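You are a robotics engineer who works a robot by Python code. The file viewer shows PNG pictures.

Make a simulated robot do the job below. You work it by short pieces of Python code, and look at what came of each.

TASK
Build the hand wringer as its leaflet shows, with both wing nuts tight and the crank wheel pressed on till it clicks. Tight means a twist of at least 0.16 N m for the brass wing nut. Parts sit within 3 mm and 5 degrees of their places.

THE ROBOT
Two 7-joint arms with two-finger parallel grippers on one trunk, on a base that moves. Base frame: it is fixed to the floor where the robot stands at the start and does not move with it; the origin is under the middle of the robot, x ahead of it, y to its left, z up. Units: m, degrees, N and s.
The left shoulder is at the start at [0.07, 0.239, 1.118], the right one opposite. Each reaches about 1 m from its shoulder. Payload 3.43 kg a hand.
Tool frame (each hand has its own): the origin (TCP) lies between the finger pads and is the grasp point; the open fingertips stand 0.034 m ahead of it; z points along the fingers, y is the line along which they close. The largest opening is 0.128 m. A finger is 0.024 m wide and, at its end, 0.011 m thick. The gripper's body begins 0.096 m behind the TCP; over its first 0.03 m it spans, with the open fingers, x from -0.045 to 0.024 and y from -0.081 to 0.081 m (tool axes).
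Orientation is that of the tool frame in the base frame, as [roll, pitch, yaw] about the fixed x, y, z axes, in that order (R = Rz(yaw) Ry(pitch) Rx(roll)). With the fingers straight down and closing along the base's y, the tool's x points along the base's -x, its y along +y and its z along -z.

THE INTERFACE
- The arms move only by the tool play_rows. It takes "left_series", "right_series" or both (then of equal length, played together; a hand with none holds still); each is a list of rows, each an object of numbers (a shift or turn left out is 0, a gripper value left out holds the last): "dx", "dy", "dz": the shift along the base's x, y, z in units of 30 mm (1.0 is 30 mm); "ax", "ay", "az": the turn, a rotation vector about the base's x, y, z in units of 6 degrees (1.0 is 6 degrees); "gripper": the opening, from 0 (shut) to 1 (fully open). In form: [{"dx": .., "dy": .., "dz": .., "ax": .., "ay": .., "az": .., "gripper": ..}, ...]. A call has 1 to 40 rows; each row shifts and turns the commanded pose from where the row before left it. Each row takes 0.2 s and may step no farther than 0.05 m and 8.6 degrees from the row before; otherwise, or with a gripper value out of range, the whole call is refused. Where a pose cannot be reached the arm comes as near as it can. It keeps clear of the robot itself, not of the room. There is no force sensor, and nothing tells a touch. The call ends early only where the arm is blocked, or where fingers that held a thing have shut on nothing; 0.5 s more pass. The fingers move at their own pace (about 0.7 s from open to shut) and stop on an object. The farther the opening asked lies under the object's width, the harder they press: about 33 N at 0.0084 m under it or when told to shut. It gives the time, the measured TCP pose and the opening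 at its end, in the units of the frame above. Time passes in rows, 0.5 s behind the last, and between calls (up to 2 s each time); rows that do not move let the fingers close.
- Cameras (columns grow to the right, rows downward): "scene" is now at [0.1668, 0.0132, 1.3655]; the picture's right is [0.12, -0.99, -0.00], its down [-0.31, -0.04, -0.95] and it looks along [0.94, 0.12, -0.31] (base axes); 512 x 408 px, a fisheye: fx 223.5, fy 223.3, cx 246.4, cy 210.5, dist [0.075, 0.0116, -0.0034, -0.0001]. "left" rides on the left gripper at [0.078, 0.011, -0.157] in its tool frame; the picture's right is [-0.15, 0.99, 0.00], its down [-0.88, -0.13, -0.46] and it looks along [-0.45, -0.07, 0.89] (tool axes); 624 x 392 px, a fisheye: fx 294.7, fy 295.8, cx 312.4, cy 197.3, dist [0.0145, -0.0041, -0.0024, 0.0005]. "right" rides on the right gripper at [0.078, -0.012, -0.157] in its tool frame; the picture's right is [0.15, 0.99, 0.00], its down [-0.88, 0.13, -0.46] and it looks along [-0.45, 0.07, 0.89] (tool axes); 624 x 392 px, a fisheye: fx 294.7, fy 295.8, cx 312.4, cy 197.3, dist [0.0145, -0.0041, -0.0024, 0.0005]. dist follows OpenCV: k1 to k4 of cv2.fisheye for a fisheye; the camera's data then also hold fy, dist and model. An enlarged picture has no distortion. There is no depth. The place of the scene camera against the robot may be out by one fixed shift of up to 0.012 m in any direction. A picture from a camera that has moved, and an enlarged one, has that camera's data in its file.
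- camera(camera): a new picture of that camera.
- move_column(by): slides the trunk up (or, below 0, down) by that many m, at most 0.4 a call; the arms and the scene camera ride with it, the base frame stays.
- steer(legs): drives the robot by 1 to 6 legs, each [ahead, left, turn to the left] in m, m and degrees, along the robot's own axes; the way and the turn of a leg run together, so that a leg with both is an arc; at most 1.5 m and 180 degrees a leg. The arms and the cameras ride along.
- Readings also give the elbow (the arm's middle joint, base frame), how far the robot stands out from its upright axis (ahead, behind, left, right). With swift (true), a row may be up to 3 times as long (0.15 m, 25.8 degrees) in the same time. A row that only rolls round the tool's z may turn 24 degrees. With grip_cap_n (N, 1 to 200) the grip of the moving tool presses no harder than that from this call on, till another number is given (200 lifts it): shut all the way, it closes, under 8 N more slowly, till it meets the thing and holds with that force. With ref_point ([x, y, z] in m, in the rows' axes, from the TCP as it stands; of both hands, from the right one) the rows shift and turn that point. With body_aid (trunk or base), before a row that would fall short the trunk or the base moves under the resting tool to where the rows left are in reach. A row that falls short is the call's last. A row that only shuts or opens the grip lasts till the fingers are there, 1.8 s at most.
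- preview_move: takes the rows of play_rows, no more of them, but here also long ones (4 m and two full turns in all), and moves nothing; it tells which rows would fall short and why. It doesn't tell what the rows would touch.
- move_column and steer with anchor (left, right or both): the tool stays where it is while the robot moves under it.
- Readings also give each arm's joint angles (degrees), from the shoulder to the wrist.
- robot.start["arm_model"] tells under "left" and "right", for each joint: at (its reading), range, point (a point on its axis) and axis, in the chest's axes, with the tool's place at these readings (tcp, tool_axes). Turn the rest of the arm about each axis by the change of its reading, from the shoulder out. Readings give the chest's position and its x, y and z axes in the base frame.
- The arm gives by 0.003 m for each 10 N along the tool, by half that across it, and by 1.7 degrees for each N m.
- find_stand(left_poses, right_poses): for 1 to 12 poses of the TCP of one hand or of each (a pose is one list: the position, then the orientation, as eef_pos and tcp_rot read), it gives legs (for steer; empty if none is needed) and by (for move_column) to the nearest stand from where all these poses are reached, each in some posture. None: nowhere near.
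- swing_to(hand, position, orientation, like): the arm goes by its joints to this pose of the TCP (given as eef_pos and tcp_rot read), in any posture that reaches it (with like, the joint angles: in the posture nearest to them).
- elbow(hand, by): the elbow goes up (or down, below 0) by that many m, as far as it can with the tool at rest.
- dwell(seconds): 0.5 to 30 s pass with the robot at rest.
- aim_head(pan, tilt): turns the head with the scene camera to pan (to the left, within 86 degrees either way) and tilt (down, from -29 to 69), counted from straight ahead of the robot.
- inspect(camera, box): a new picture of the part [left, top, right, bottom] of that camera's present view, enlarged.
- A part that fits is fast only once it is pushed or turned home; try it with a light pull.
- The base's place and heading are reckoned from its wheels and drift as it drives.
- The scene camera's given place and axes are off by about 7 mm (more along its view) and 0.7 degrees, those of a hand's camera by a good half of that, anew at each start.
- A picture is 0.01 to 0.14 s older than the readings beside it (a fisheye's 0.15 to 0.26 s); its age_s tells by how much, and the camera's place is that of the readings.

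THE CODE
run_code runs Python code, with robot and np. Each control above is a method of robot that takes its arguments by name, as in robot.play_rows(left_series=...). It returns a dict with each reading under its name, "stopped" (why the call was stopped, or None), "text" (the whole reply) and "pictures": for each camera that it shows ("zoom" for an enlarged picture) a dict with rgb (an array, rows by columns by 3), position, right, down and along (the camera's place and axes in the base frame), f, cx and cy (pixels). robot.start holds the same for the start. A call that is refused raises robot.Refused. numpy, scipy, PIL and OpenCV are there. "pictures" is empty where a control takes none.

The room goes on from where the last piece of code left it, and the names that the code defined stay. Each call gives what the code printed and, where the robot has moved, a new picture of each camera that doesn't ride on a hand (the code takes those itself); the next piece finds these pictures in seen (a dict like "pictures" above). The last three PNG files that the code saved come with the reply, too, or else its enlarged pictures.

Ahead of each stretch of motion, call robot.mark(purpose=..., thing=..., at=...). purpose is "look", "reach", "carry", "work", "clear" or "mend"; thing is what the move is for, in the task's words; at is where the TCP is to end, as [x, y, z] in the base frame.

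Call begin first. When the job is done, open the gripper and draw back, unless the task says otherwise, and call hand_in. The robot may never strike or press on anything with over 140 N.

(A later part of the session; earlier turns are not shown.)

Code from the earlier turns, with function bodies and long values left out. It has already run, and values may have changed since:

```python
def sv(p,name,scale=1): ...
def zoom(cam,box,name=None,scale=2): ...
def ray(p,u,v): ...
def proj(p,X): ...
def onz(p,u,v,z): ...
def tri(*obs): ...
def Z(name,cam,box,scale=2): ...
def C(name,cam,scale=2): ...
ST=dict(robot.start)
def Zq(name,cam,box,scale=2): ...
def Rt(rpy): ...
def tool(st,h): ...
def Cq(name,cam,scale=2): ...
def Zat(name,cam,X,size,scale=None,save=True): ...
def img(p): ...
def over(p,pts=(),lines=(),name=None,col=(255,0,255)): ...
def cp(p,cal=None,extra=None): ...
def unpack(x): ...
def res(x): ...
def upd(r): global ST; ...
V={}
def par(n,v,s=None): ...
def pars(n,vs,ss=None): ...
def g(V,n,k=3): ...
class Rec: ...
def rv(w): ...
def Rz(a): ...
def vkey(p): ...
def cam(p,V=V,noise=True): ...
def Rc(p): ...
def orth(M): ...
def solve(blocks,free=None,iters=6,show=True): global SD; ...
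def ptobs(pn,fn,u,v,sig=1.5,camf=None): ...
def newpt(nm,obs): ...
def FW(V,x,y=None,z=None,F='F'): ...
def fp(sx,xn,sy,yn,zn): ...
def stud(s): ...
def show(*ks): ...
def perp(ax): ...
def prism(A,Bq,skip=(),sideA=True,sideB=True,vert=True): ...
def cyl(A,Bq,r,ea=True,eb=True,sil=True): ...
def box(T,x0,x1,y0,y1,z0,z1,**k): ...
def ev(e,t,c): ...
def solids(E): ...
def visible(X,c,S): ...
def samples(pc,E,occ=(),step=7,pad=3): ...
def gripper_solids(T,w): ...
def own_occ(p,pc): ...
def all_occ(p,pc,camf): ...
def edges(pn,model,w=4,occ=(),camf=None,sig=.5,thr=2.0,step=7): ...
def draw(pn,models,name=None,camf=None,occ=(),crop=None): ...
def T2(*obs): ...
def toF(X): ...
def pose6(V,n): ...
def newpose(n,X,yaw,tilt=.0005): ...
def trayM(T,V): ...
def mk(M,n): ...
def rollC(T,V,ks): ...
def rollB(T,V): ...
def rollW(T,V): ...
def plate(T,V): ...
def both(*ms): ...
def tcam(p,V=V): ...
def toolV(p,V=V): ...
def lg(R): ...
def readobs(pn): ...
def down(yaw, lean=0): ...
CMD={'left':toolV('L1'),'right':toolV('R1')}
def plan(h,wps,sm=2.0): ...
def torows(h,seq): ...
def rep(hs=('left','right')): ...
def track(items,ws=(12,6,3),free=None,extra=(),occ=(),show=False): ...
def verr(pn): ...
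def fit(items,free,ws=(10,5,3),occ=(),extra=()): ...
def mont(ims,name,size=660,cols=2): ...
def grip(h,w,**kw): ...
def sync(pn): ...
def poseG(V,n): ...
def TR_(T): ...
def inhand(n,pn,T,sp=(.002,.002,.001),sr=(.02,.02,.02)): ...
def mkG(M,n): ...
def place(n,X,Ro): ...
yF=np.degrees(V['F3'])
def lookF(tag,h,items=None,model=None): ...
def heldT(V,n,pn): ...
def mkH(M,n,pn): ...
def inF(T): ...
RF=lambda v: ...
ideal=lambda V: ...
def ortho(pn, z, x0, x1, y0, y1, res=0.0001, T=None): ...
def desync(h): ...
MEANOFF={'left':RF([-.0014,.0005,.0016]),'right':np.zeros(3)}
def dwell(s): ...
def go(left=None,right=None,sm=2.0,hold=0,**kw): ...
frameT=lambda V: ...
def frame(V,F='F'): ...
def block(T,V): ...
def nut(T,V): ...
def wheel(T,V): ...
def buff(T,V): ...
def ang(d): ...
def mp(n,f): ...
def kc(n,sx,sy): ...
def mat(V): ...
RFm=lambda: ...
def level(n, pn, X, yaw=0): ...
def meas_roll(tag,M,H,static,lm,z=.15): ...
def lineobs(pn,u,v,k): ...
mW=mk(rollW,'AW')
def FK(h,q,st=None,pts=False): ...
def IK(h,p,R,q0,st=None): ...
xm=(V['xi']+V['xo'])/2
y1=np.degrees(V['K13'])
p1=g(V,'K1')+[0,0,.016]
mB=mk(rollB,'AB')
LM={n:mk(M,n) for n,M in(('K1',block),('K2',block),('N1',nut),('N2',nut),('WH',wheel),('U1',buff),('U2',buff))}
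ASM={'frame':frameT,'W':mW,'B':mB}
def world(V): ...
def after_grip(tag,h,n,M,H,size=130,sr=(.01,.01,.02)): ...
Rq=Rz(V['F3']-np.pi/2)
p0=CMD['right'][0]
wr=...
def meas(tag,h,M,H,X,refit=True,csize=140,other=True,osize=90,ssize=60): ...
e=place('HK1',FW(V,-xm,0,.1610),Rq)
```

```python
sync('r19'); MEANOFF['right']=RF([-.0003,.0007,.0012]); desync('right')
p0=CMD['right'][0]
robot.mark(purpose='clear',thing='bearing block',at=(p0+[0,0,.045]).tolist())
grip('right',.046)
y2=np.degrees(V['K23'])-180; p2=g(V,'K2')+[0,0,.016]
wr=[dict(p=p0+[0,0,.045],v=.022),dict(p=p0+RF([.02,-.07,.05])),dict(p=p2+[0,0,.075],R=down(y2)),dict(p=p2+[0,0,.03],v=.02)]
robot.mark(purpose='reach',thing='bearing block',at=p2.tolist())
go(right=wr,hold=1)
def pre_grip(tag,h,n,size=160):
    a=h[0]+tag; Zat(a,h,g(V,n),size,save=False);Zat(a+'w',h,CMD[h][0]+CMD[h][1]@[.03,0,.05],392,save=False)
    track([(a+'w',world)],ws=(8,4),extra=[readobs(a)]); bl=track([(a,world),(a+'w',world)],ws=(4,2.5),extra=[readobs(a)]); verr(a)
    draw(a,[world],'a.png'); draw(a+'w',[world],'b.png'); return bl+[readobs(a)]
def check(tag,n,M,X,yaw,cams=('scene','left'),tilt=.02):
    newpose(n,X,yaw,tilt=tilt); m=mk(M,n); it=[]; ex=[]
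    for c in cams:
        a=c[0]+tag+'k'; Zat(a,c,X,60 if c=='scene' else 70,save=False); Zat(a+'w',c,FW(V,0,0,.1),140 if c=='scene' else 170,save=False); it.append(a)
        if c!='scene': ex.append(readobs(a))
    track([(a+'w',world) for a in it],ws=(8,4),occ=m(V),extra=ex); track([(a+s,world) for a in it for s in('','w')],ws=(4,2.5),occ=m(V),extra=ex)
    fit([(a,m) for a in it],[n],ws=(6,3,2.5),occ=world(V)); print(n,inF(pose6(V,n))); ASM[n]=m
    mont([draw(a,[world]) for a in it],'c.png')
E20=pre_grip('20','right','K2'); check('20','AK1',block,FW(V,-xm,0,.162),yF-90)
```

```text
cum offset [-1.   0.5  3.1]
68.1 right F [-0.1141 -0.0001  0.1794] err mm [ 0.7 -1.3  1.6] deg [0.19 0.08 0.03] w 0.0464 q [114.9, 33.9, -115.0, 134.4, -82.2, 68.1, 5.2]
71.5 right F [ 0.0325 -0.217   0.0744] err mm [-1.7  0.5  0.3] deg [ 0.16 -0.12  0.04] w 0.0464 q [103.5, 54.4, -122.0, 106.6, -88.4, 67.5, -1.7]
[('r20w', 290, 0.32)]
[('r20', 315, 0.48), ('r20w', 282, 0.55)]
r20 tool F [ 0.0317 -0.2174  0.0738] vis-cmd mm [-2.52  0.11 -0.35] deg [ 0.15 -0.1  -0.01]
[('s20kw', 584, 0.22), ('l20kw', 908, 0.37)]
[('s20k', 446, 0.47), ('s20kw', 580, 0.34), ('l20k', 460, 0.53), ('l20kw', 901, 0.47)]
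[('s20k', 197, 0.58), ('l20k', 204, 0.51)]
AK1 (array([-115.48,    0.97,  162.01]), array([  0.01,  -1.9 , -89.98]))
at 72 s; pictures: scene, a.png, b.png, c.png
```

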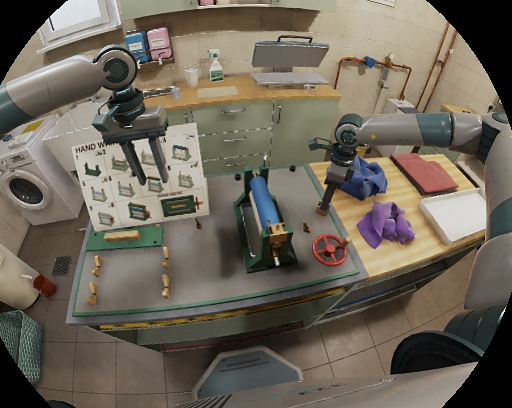

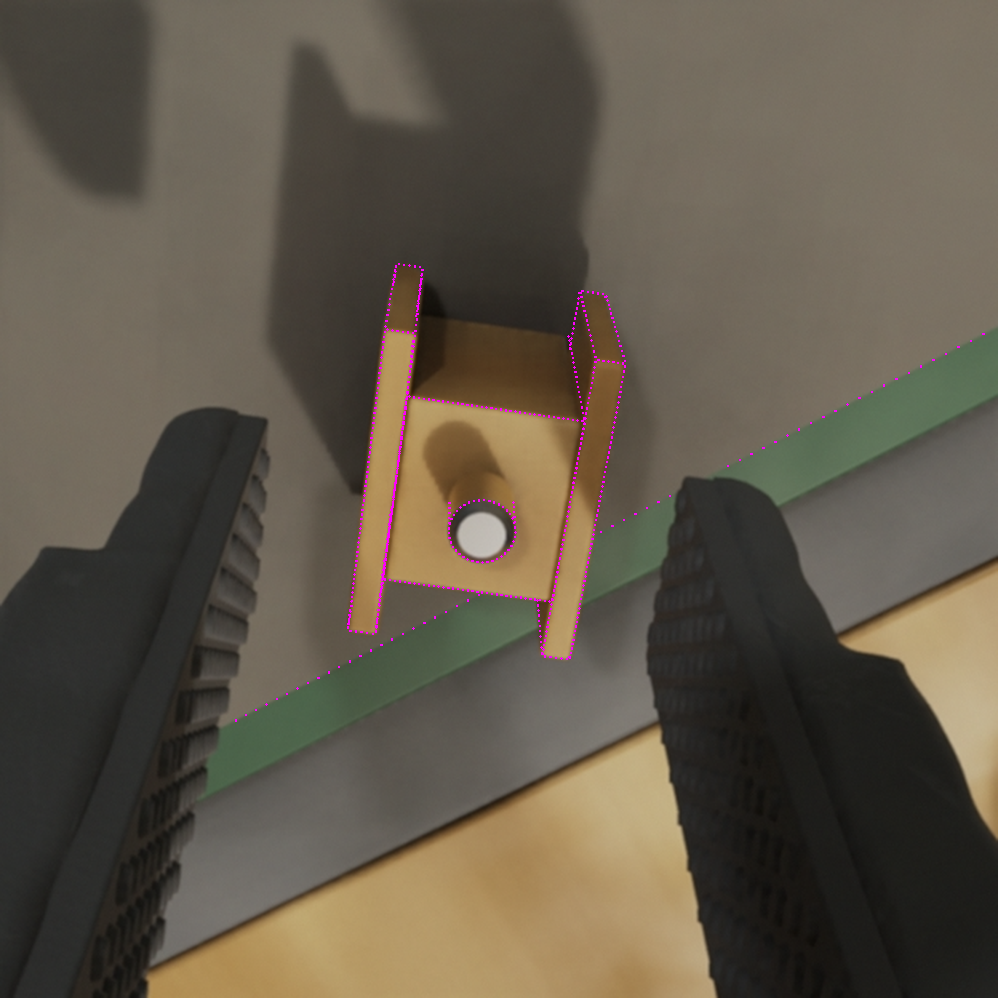

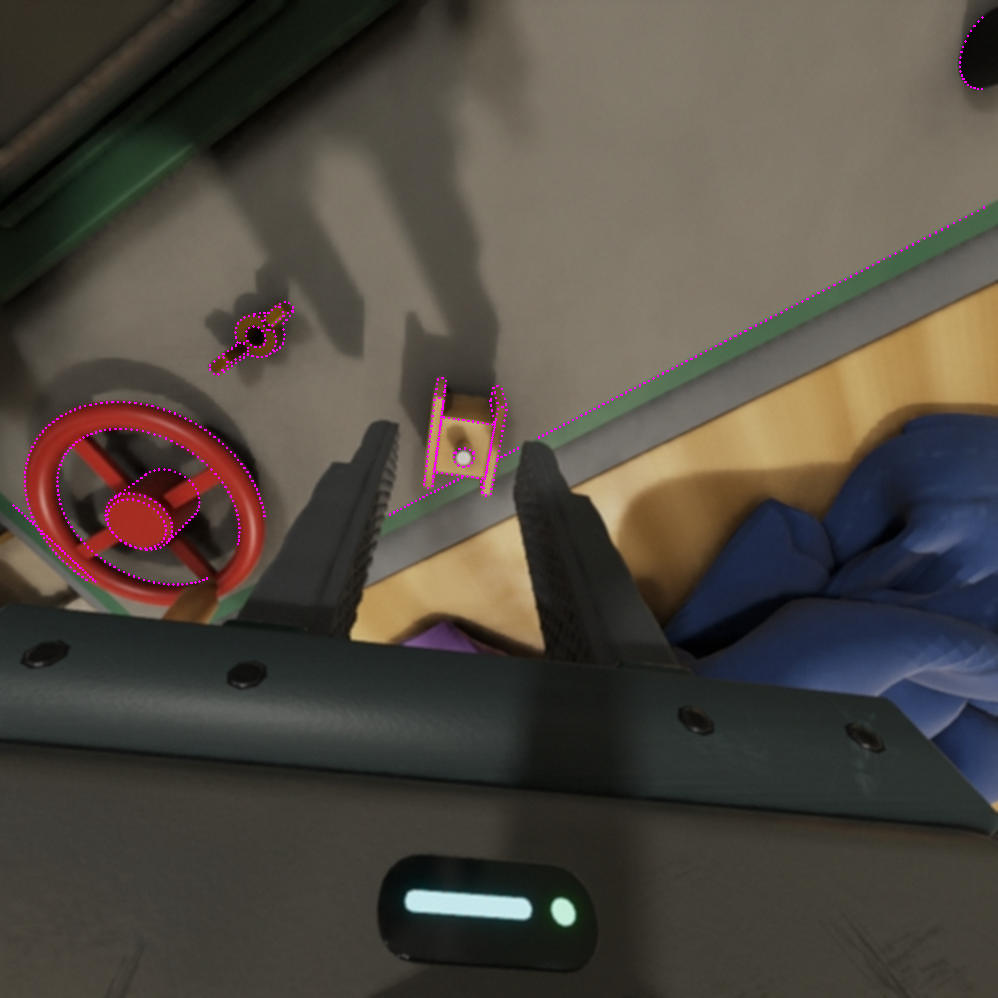

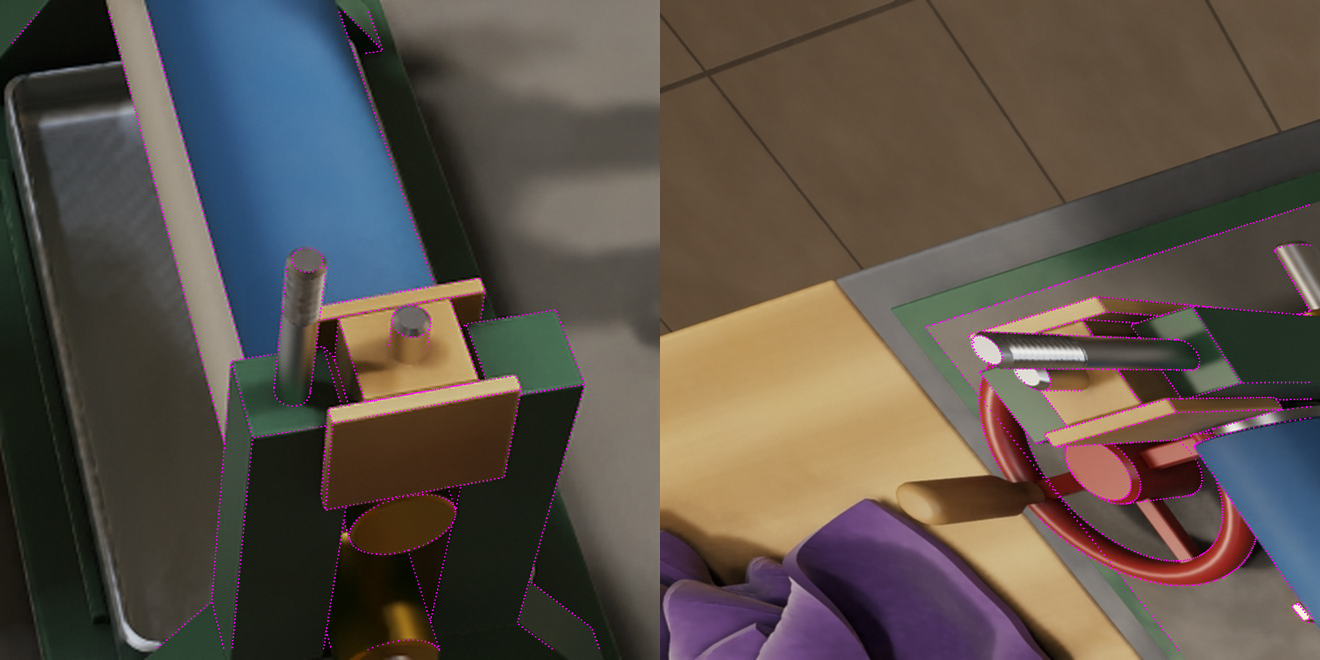

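```python
sync('r20')
robot.mark(purpose='reach',thing='bearing block',at=p2.tolist())
go(right=[dict(p=p2,R=down(y2),v=.012)],sm=1.5)
grip('right',0,grip_cap_n=20)
after_grip('21','right','K2',block,'HK2')
assert .026<ST['right_gripper_width']<.031 and np.abs(g(V,'HK2')[:2]).max()<.004
Rq2=Rz(V['F3']+np.pi/2); desync('right'); p0=CMD['right'][0]
wr=[dict(p=p0+[0,0,.05],v=.03),dict(place('HK2',FW(V,xm-.005,-.07,.256),Rq2)),dict(place('HK2',FW(V,xm,0,.256),Rq2),v=.03),dict(T=.7),dict(place('HK2',FW(V,xm,0,.198),Rq2),v=.016)]
go(right=wr,dry=True)
robot.mark(purpose='carry',thing='bearing block',at=place('HK2',FW(V,xm,0,.1615),Rq2)['p'].tolist())
go(right=wr,hold=2)
E22=meas('22','right',block,'HK2',FW(V,xm,0,.17))
```

```text
cum offset [-2.8  0.8  0.8]
72.9 right F [ 0.037  -0.2175  0.0439] err mm [ 2.7  0.1 -0.2] deg [ 0.16 -0.12  0.04] w 0.0464 q [100.1, 53.4, -122.2, 104.8, -90.4, 64.9, -1.7]
74.5 right F [ 0.0372 -0.2177  0.0438] err mm [ 3.  -0.2 -0.3] deg [-0.02  0.14  0.04] w 0.0284 q [100.1, 53.2, -122.2, 104.6, -90.2, 65.2, -1.7]
[('r21w', 190, 0.4)]
r21 tool F [ 0.0359 -0.2173  0.0443] vis-cmd mm [1.58 0.25 0.14] deg [-0.05  0.12  0.05]
[('r21', 329, 0.66)]
[-0.0012 -0.0001  0.0158] [[ 1.     -0.0014  0.0014]
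 [-0.0014 -1.     -0.0041]
 [ 0.0014  0.0041 -1.    ]]
cum offset [-1.2  1.1  1. ]
17 rows: every row is in reach
78.3 right F [0.1145 0.0031 0.2146] err mm [-0.7  1.9  0.8] deg [ 0.22 -0.13 -0.12] w 0.0284 q [108.3, 26.9, -109.7, 89.8, -73.5, 78.8, -30.4]
[('r22w', 376, 0.32), ('s22w', 671, 0.23), ('l22w', 928, 0.33)]
[('r22w', 377, 0.41), ('s22w', 670, 0.31), ('l22w', 925, 0.42), ('r22', 340, 0.77), ('s22', 332, 0.41), ('l22', 298, 0.52)]
r22 tool F [0.1137 0.002  0.2138] vis-cmd mm [-1.57  0.8  -0.01] deg [ 0.26 -0.23 -0.11]
[('r22', 319, 0.95), ('s22', 94, 1.06), ('l22', 89, 0.62)]
in-hand change [ 0.12 -0.05 -0.35 -0.45 -0.91 -6.45]
part in frame (array([113.5 ,   0.99, 198.33]), array([-0.26, -0.31, 89.52]))
at 78 s; pictures: scene, a.png, b.png, c.png
```

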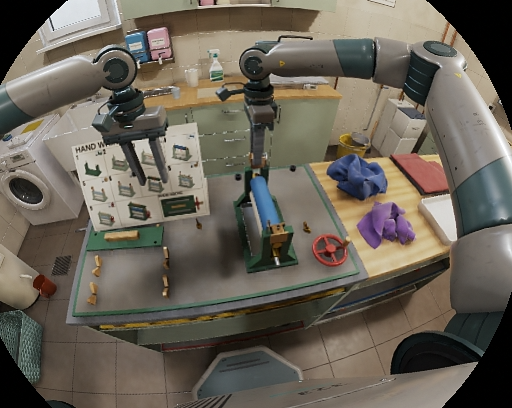

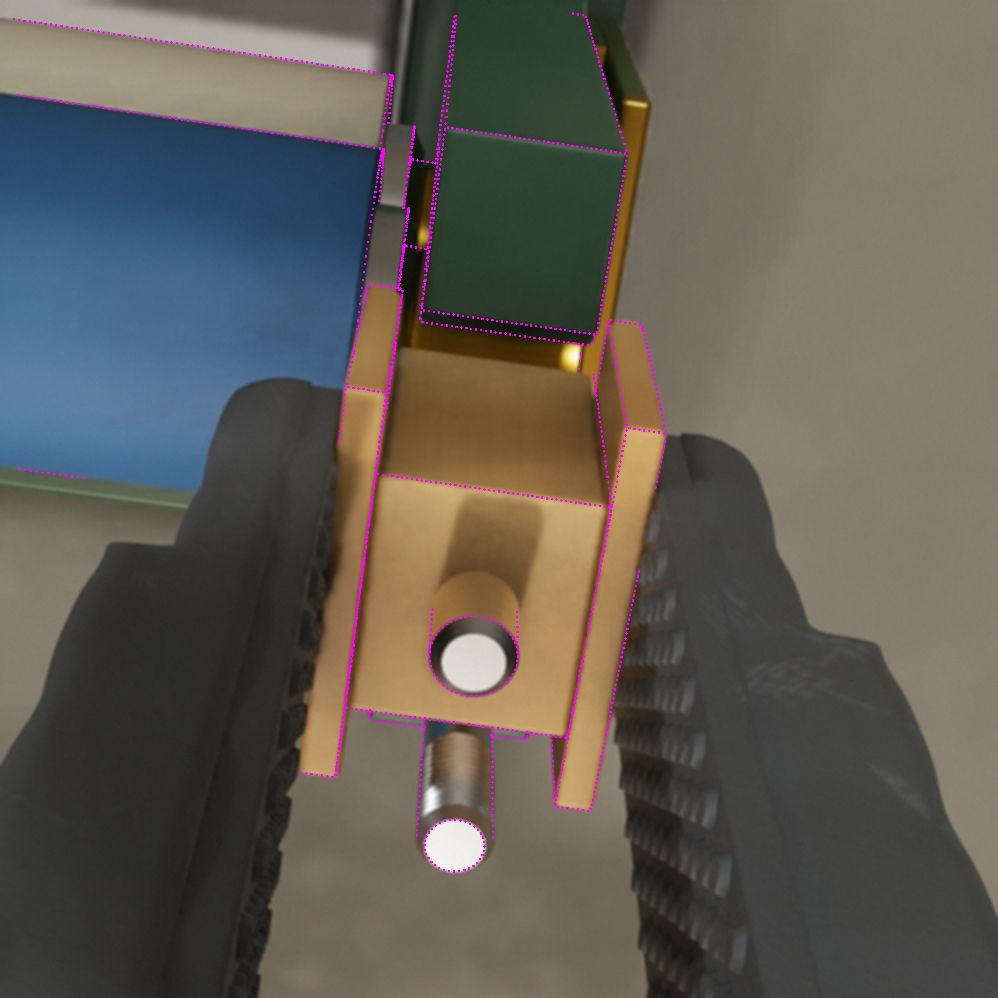

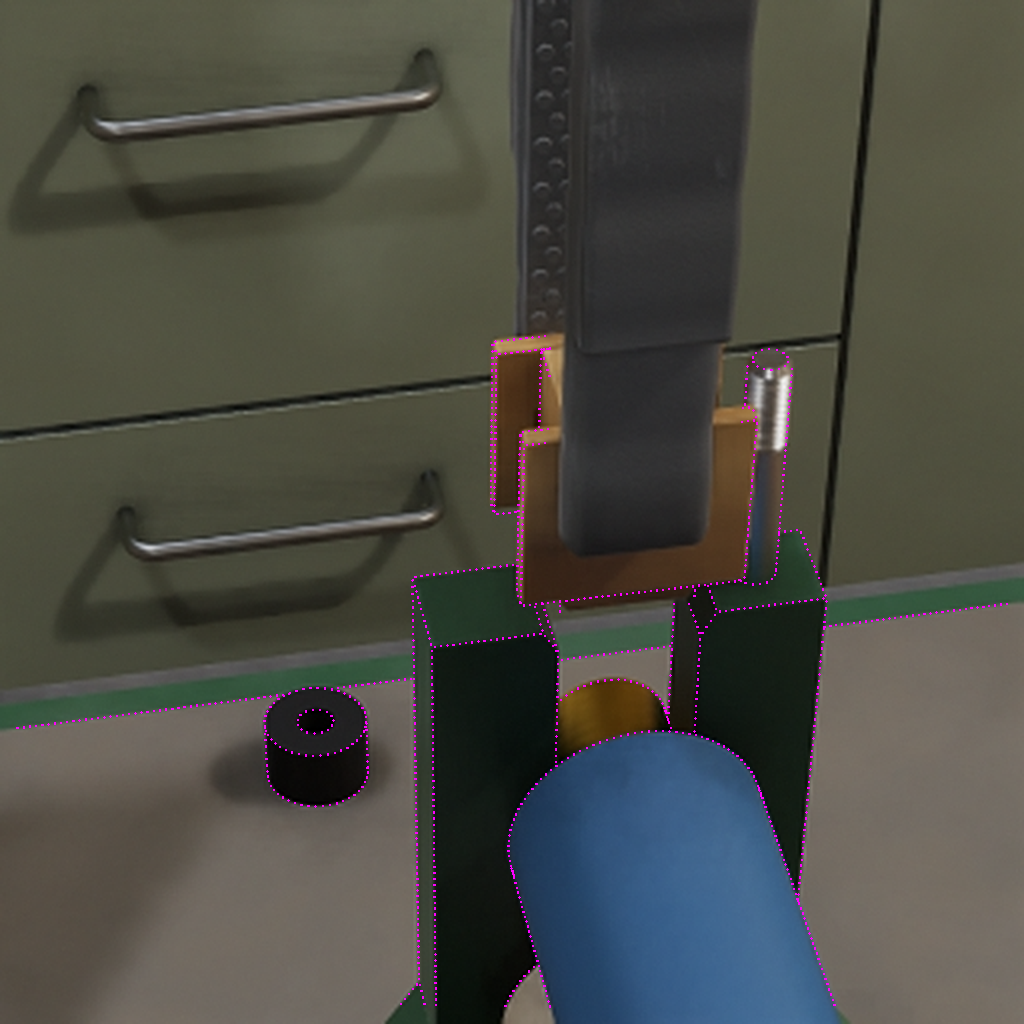

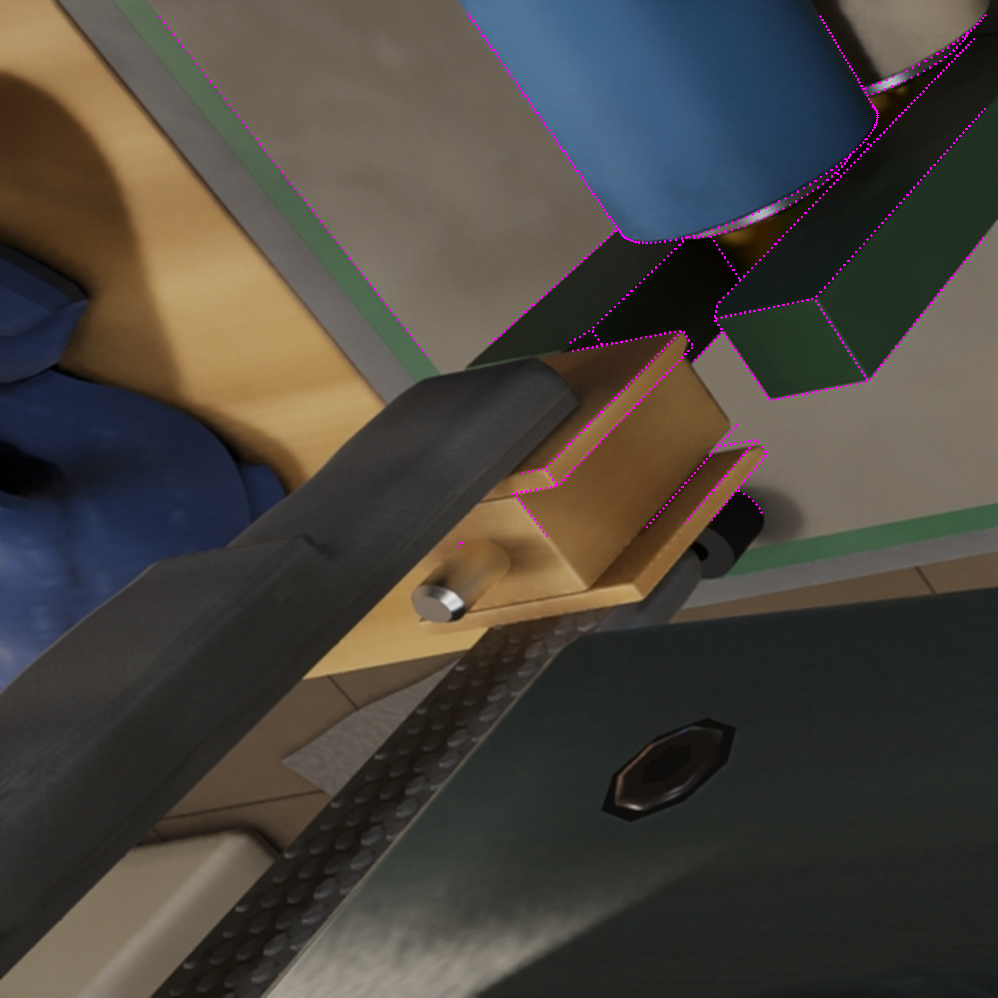

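```python
sync('r22')
e=place('HK2',FW(V,xm,0,.1612),Rq2); robot.mark(purpose='carry',thing='bearing block',at=e['p'].tolist())
go(right=[dict(place('HK2',FW(V,xm-.0002,0,.194),Rq2),T=1.2),dict(place('HK2',FW(V,xm-.0002,0,.188),Rq2),v=.005)],sm=1.5,hold=1)
meas('23','right',block,'HK2',FW(V,xm,0,.16),refit=False,other=False)
d=inF(heldT(V,'HK2','r23'))[0]
if abs(d[0]-xm*1000)<.8 and abs(d[1])<.9:
    sync('r23'); go(right=[dict(place('HK2',FW(V,xm,0,.182),Rq2),v=.004),dict(e,v=.006)],sm=1.5,hold=1)
    meas('24','right',block,'HK2',FW(V,xm,0,.15),other=False)
```

```text
cum offset [-1.9  1.5  1.2]
79.5 right F [0.1158 0.0018 0.2033] err mm [ 0.7  0.7 -0.2] deg [-0.23  0.04 -0.09] w 0.0284 q [107.5, 26.6, -110.1, 89.5, -74.1, 78.6, -30.9]
[('r23w', 382, 0.34), ('s23w', 661, 0.23)]
[('r23w', 387, 0.46), ('s23w', 658, 0.4), ('r23', 346, 0.83), ('s23', 343, 0.56)]
r23 tool F [0.1154 0.0018 0.2042] vis-cmd mm [0.28 0.72 0.73] deg [-0.2  -0.07  0.05]
part in frame (array([115.15,   0.66, 188.74]), array([-0.07,  0.2 , 90.05]))
cum offset [-1.6  2.2  1.9]
81.1 right F [0.1145 0.0011 0.1781] err mm [-0.8 -0.   1.4] deg [-0.13 -0.26  0.01] w 0.0284 q [105.4, 26.7, -110.8, 90.1, -76.2, 76.7, -30.1]
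[('r24w', 376, 0.33), ('s24w', 649, 0.22)]
[('r24w', 384, 0.47), ('s24w', 647, 0.3), ('r24', 385, 1.29), ('s24', 323, 0.37)]
r24 tool F [0.1151 0.0008 0.1782] vis-cmd mm [-0.23 -0.3   1.56] deg [-0.15 -0.1   0.05]
[('r24', 321, 0.95), ('s24', 65, 1.2)]
in-hand change [-0.08  0.01  0.19  5.56 -0.07 -1.18]
part in frame (array([114.85,  -0.43, 162.57]), array([ 0.22,  0.15, 89.98]))
at 81 s; pictures: scene, a.png, b.png
```

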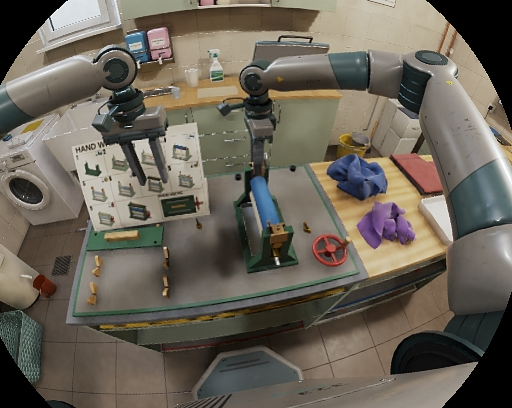

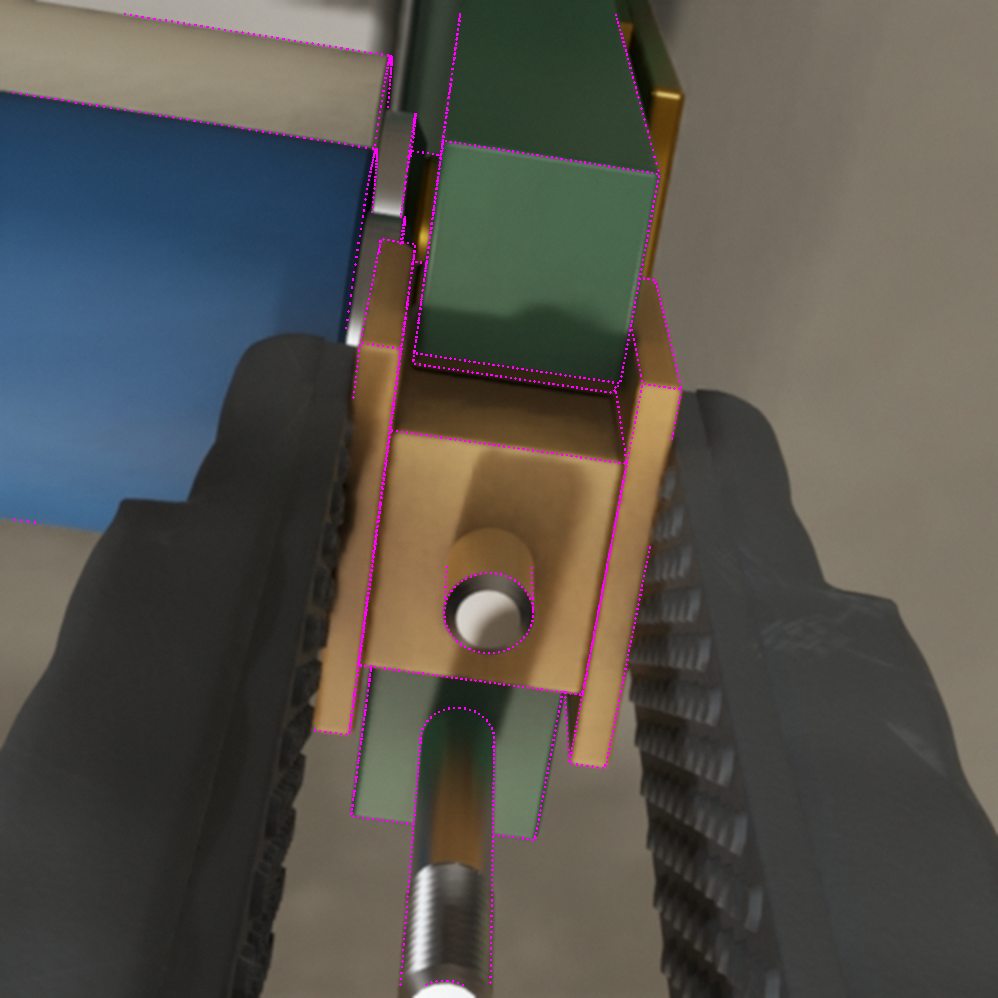

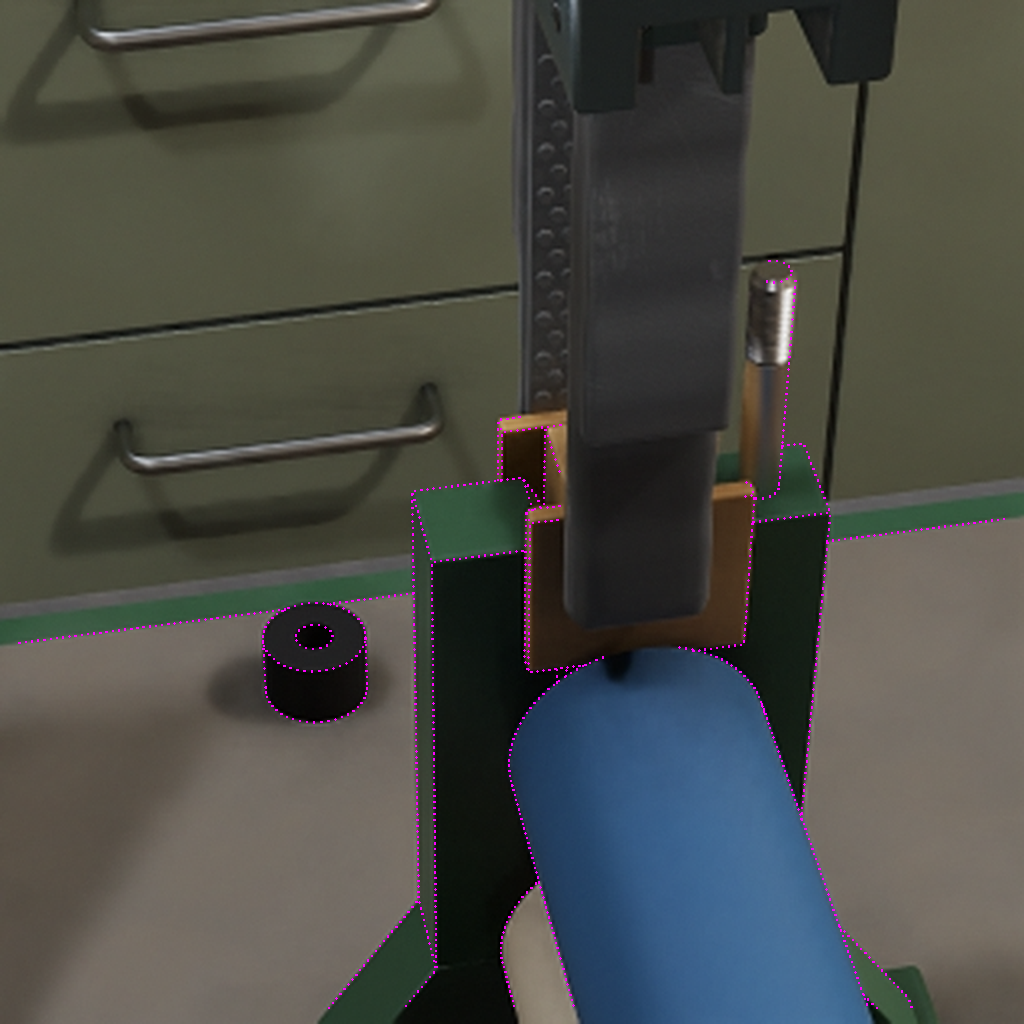

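```python
sync('r24'); MEANOFF['right']=RF([-.0015,.0013,.0012]); desync('right')
p0=CMD['right'][0]
robot.mark(purpose='clear',thing='bearing block',at=(p0+[0,0,.045]).tolist())
grip('right',.044)
pu=g(V,'U1')+[0,0,.021]
wr=[dict(p=p0+[0,0,.062],v=.024),dict(p=FW(V,.2,.02,.24)),dict(p=pu+[0,0,.15]+RF([-.005,0,0]),R=down(yF-72)),dict(p=pu+[0,0,.06]),dict(p=pu+[0,0,.022],v=.018)]
go(right=wr,dry=True)
robot.mark(purpose='reach',thing='rubber buffer',at=pu.tolist())
go(right=wr,hold=1)
E25=pre_grip('25','right','U1',104); check('25','AK2',block,FW(V,xm,0,.162),yF+90); print(ST['chest position'])
```

```text
cum offset [-1.8  1.9  3.5]
82.0 right F [0.1145 0.0011 0.1759] err mm [-0.9  0.9 -0. ] deg [0.02 0.34 0.06] w 0.0443 q [105.2, 26.7, -110.7, 89.7, -75.8, 76.9, -30.5]
14 rows: every row is in reach
85.8 right F [0.2591 0.0401 0.0479] err mm [0.9 2.9 1.2] deg [0.19 0.38 0.11] w 0.0443 q [86.7, 5.1, -107.8, 37.0, -77.1, 76.5, -76.3]
[('r25w', 111, 0.21)]
[('r25', 206, 0.88), ('r25w', 110, 0.65)]
r25 tool F [0.2595 0.0394 0.0468] vis-cmd mm [1.32 2.25 0.11] deg [0.29 0.35 0.1 ]
[('s25kw', 613, 0.23), ('l25kw', 950, 0.34)]
[('s25k', 291, 0.51), ('s25kw', 608, 0.35), ('l25k', 392, 0.55), ('l25kw', 948, 0.45)]
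[('s25k', 146, 0.73), ('l25k', 281, 0.59)]
AK2 (array([114.98,   1.05, 162.01]), array([-0.04,  2.64, 90.06]))
[0.3044, -0.1724, 1.2974]
at 86 s; pictures: scene, a.png, b.png, c.png
```

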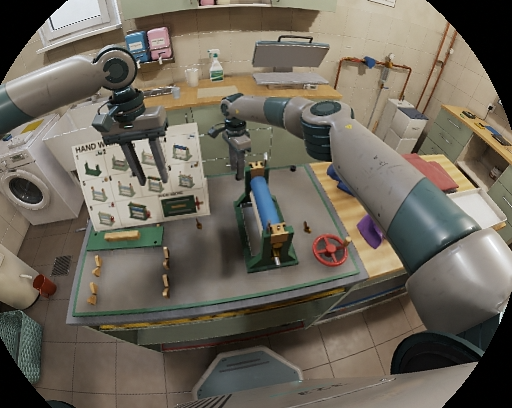

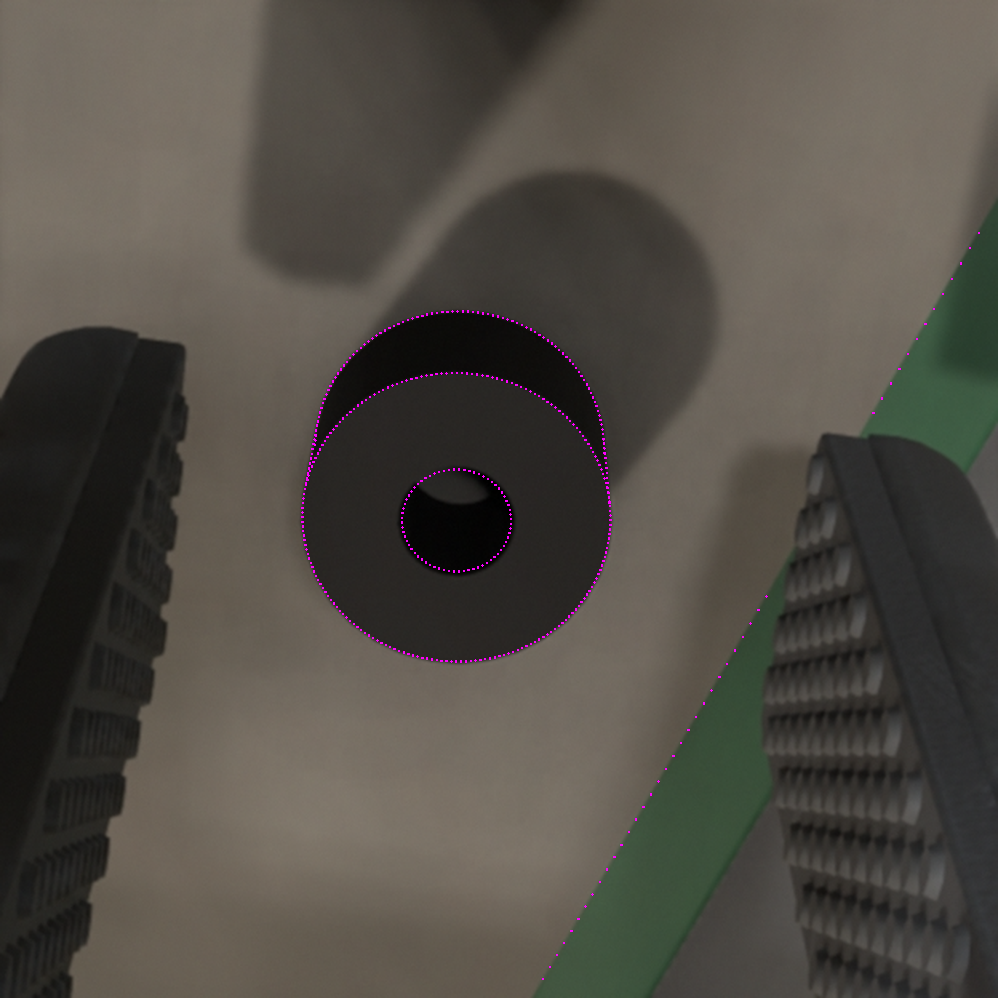

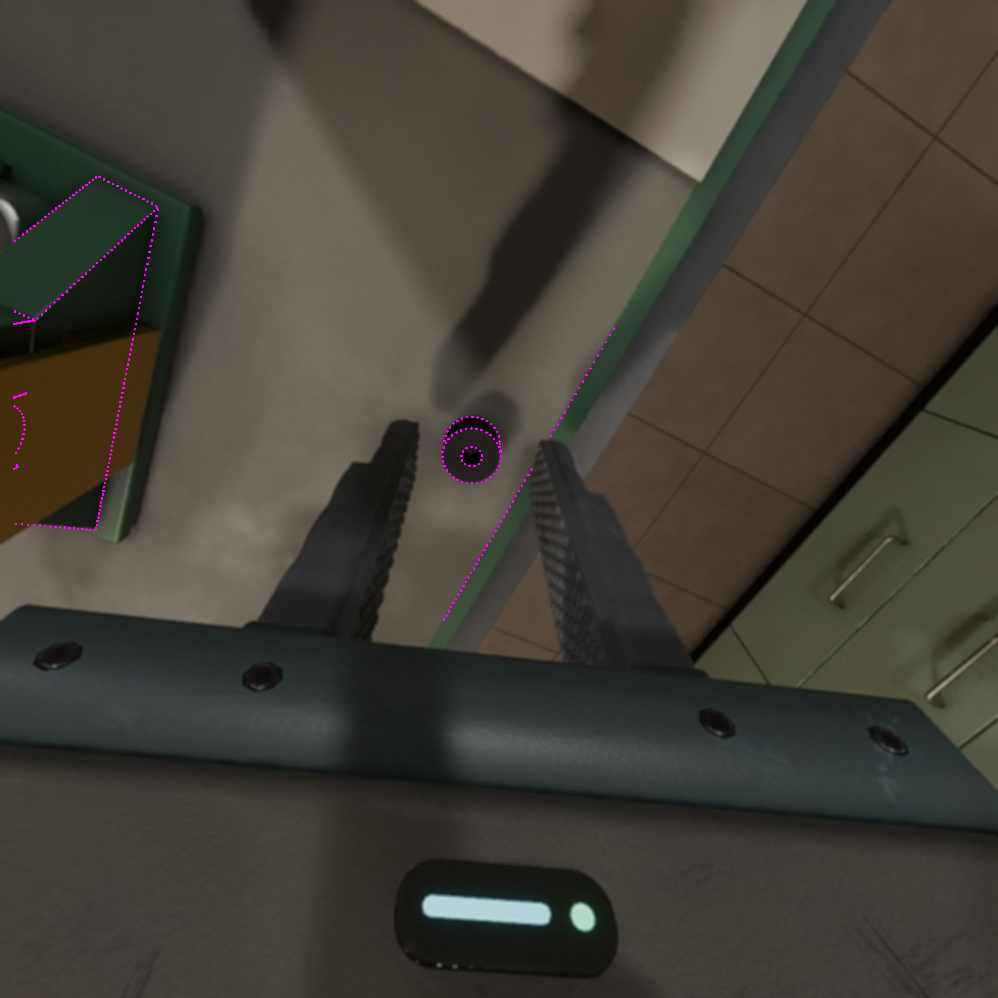

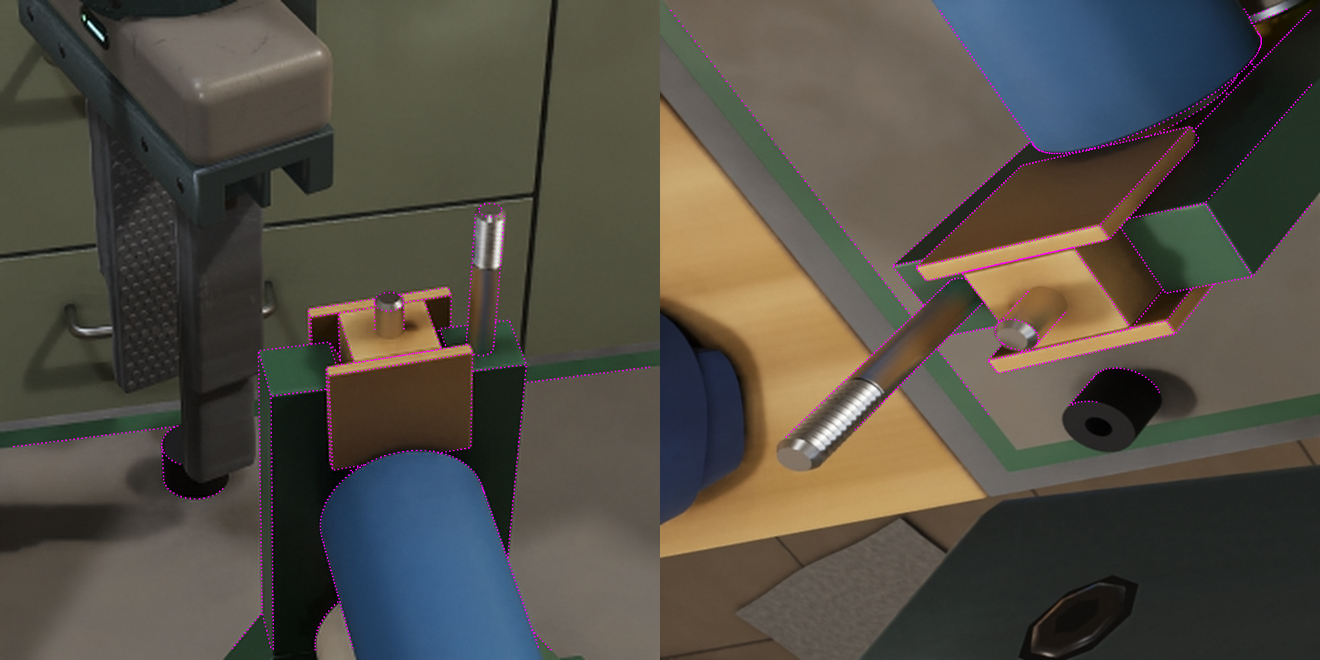

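```python
V['uh']=.0045
sync('r25')
robot.mark(purpose='reach',thing='rubber buffer',at=pu.tolist())
go(right=[dict(p=pu+RF([.0003,.0005,0]),R=down(yF-72),v=.01)],sm=1.5)
grip('right',0,grip_cap_n=20)
after_grip('26','right','U1',buff,'HU1',104,sr=(.003,.003,.001))
assert .02<ST['right_gripper_width']<.026 and np.abs(g(V,'HU1')[:2]).max()<.004
def placeR(n,X,R): return dict(p=np.array(X)-R@g(V,n),R=R)
def pintop(n): return pose6(V,n)([0,0,V['kph']])
desync('right'); p0=CMD['right'][0]; Rd=down(yF-90); pt=pintop('AK2'); print(toF(pt))
wr=[dict(p=p0+[0,0,.06],v=.03),dict(placeR('HU1',pt+RF([.065,.008,.04]),Rd)),dict(placeR('HU1',pt+[0,0,.034],Rd),v=.025),dict(placeR('HU1',pt+[0,0,.020],Rd),v=.01)]
go(right=wr,dry=True)
robot.mark(purpose='carry',thing='rubber buffer',at=placeR('HU1',pt+[0,0,.005],Rd)['p'].tolist())
go(right=wr,hold=2)
E27=meas('27','right',buff,'HU1',pt+[0,0,.005],csize=110,ssize=45,osize=60)
```

```text
cum offset [-0.2  3.6  1.3]
87.1 right F [0.2564 0.0355 0.024 ] err mm [-2.1 -2.2 -0.7] deg [ 0.   -0.   -0.09] w 0.0443 q [85.1, 5.4, -108.2, 37.5, -78.0, 74.5, -75.8]
88.5 right F [0.2564 0.0354 0.0243] err mm [-2.1 -2.3 -0.4] deg [-0.03 -0.22  0.01] w 0.0228 q [85.2, 5.6, -108.4, 38.1, -78.3, 74.3, -75.4]
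[('r26w', 53, 0.33)]
r26 tool F [0.2567 0.0366 0.024 ] vis-cmd mm [-1.8  -1.08 -0.72] deg [-0.07 -0.19  0.01]
[('r26', 152, 0.53)]
[ 0.0005 -0.0001  0.0189] [[-0.5793  0.8151 -0.0011]
 [ 0.8151  0.5793  0.0064]
 [ 0.0059  0.0028 -1.    ]]
cum offset [-2.   2.5  0.6]
[0.115  0.0016 0.173 ]
13 rows: every row is in reach
92.3 right F [0.1169 0.0034 0.2136] err mm [1.9 2.4 1.7] deg [-0.1   0.3  -0.39] w 0.0228 q [108.4, 26.3, -110.3, 88.9, -73.1, 78.8, -30.9]
[('r27w', 394, 0.35), ('s27w', 683, 0.24), ('l27w', 988, 0.34)]
[('r27w', 398, 0.43), ('s27w', 681, 0.32), ('l27w', 983, 0.47), ('r27', 379, 1.39), ('s27', 349, 0.5), ('l27', 412, 0.7)]
r27 tool F [0.1156 0.0019 0.2122] vis-cmd mm [0.59 0.89 0.25] deg [ 0.01  0.25 -0.22]
[('r27', 144, 0.98), ('s27', 0, None), ('l27', 31, 0.71)]
in-hand change [-0.32  0.04  1.07  1.07 -1.17 -0.  ]
part in frame (array([115.51,   2.13, 192.14]), array([ -0.24,   0.48, -35.63]))
at 92 s; pictures: scene, a.png, b.png, c.png
```

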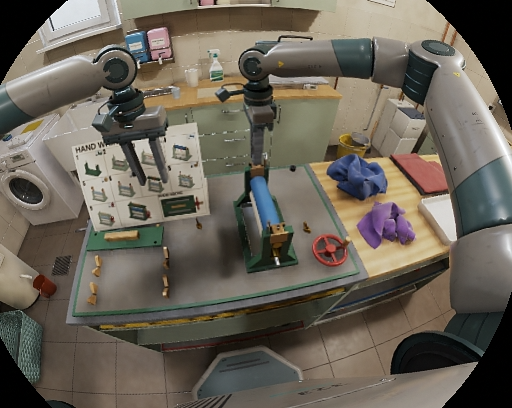

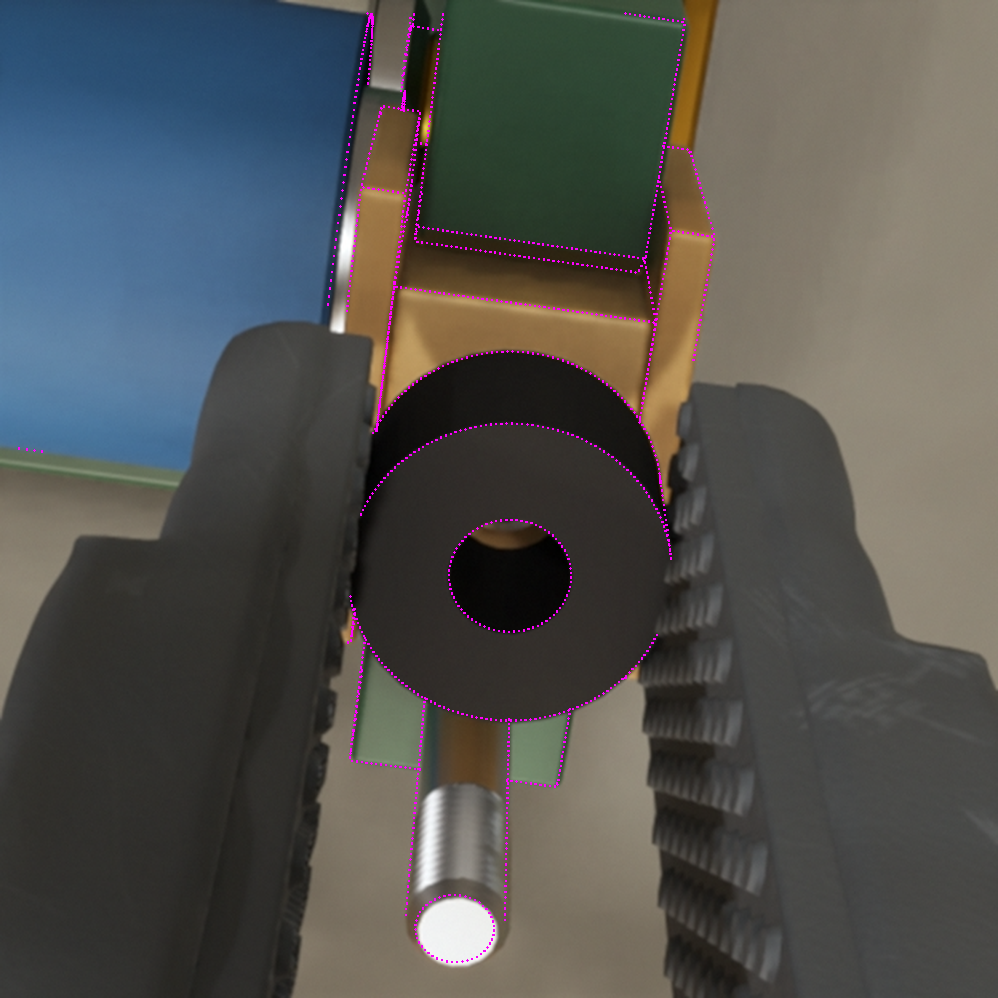

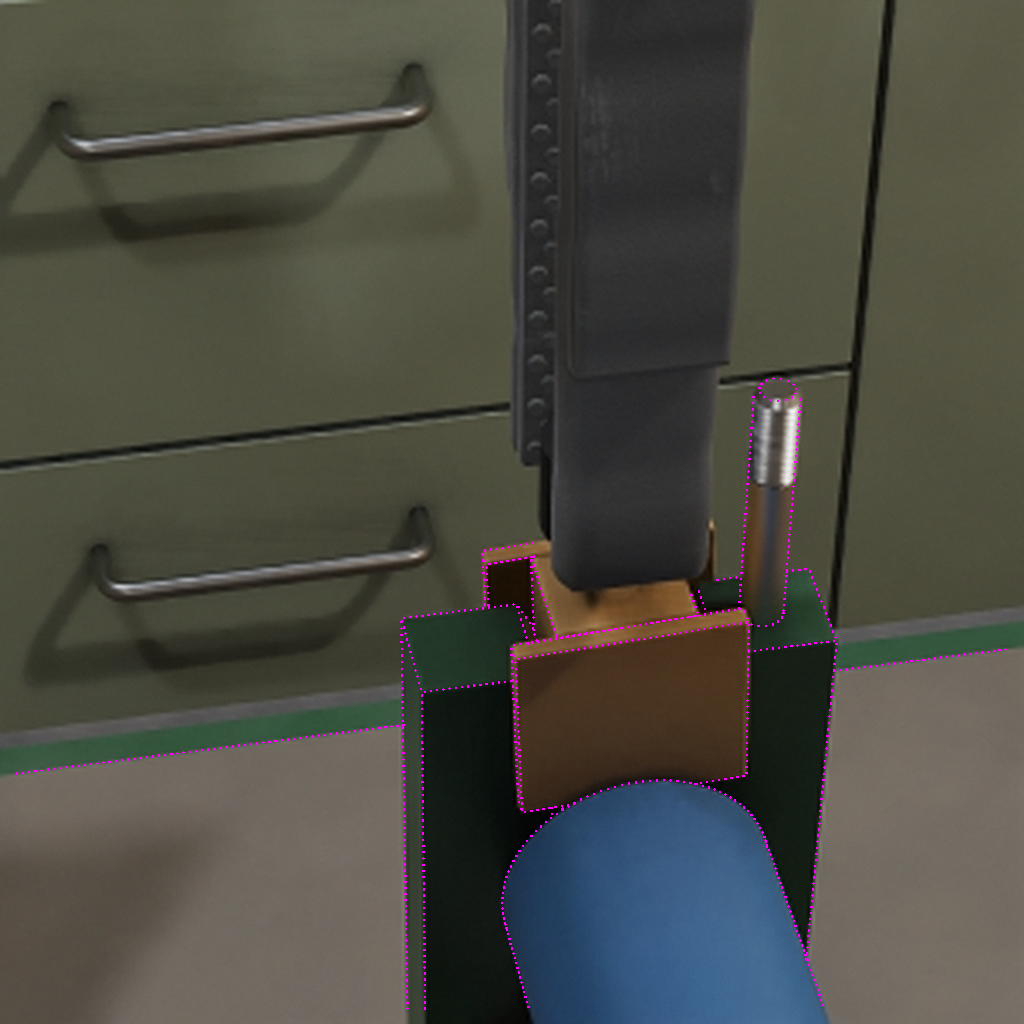

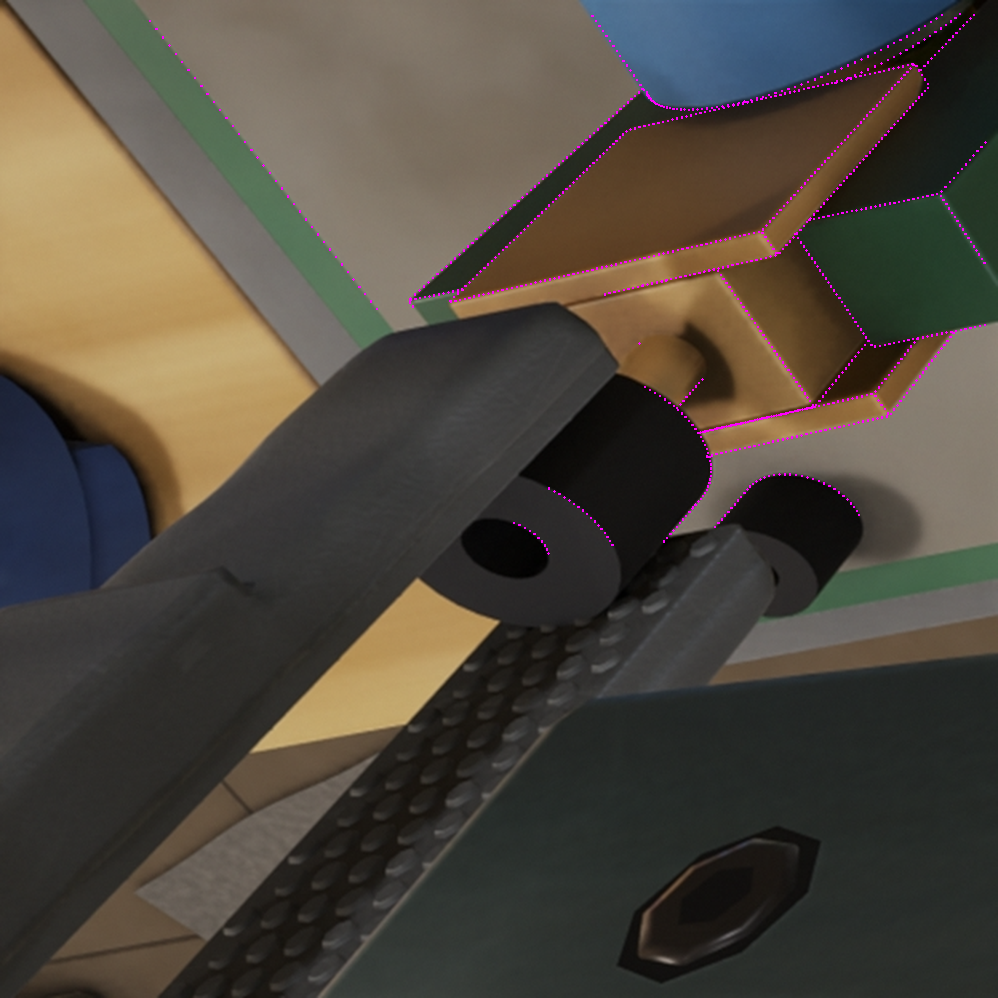

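```python
sync('r27')
e=placeR('HU1',FW(V,xm,.0004,.177),Rd); robot.mark(purpose='carry',thing='rubber buffer',at=e['p'].tolist())
go(right=[dict(placeR('HU1',pt+[0,0,.018],Rd),T=1),dict(placeR('HU1',pt+[0,0,.012],Rd),v=.003),dict(e,v=.003)],sm=1.2,hold=1)
meas('28','right',buff,'HU1',pt,csize=110,ssize=45,osize=60);
```

```text
cum offset [-0.9  2.2  1.5]
93.9 right F [0.1152 0.0008 0.1993] err mm [0.1 0.5 2.3] deg [-0.1  -0.4   0.21] w 0.0228 q [107.5, 26.8, -110.8, 90.3, -74.7, 77.5, -30.3]
[('r28w', 403, 0.43), ('s28w', 663, 0.31), ('l28w', 951, 0.43)]
[('r28w', 397, 0.6), ('s28w', 663, 0.43), ('l28w', 945, 0.56), ('r28', 425, 1.27), ('s28', 300, 0.86), ('l28', 318, 1.21)]
r28 tool F [0.1148 0.0003 0.1988] vis-cmd mm [-0.29  0.08  1.77] deg [-0.01  0.14 -0.12]
[('r28', 143, 1.08), ('s28', 10, 0.74), ('l28', 71, 0.66)]
in-hand change [-0.05  0.    0.05  0.82  0.19  0.  ]
part in frame (array([114.72,   0.43, 178.73]), array([ -0.14,   0.39, -35.54]))
at 94 s; pictures: scene, a.png, b.png, c.png
```

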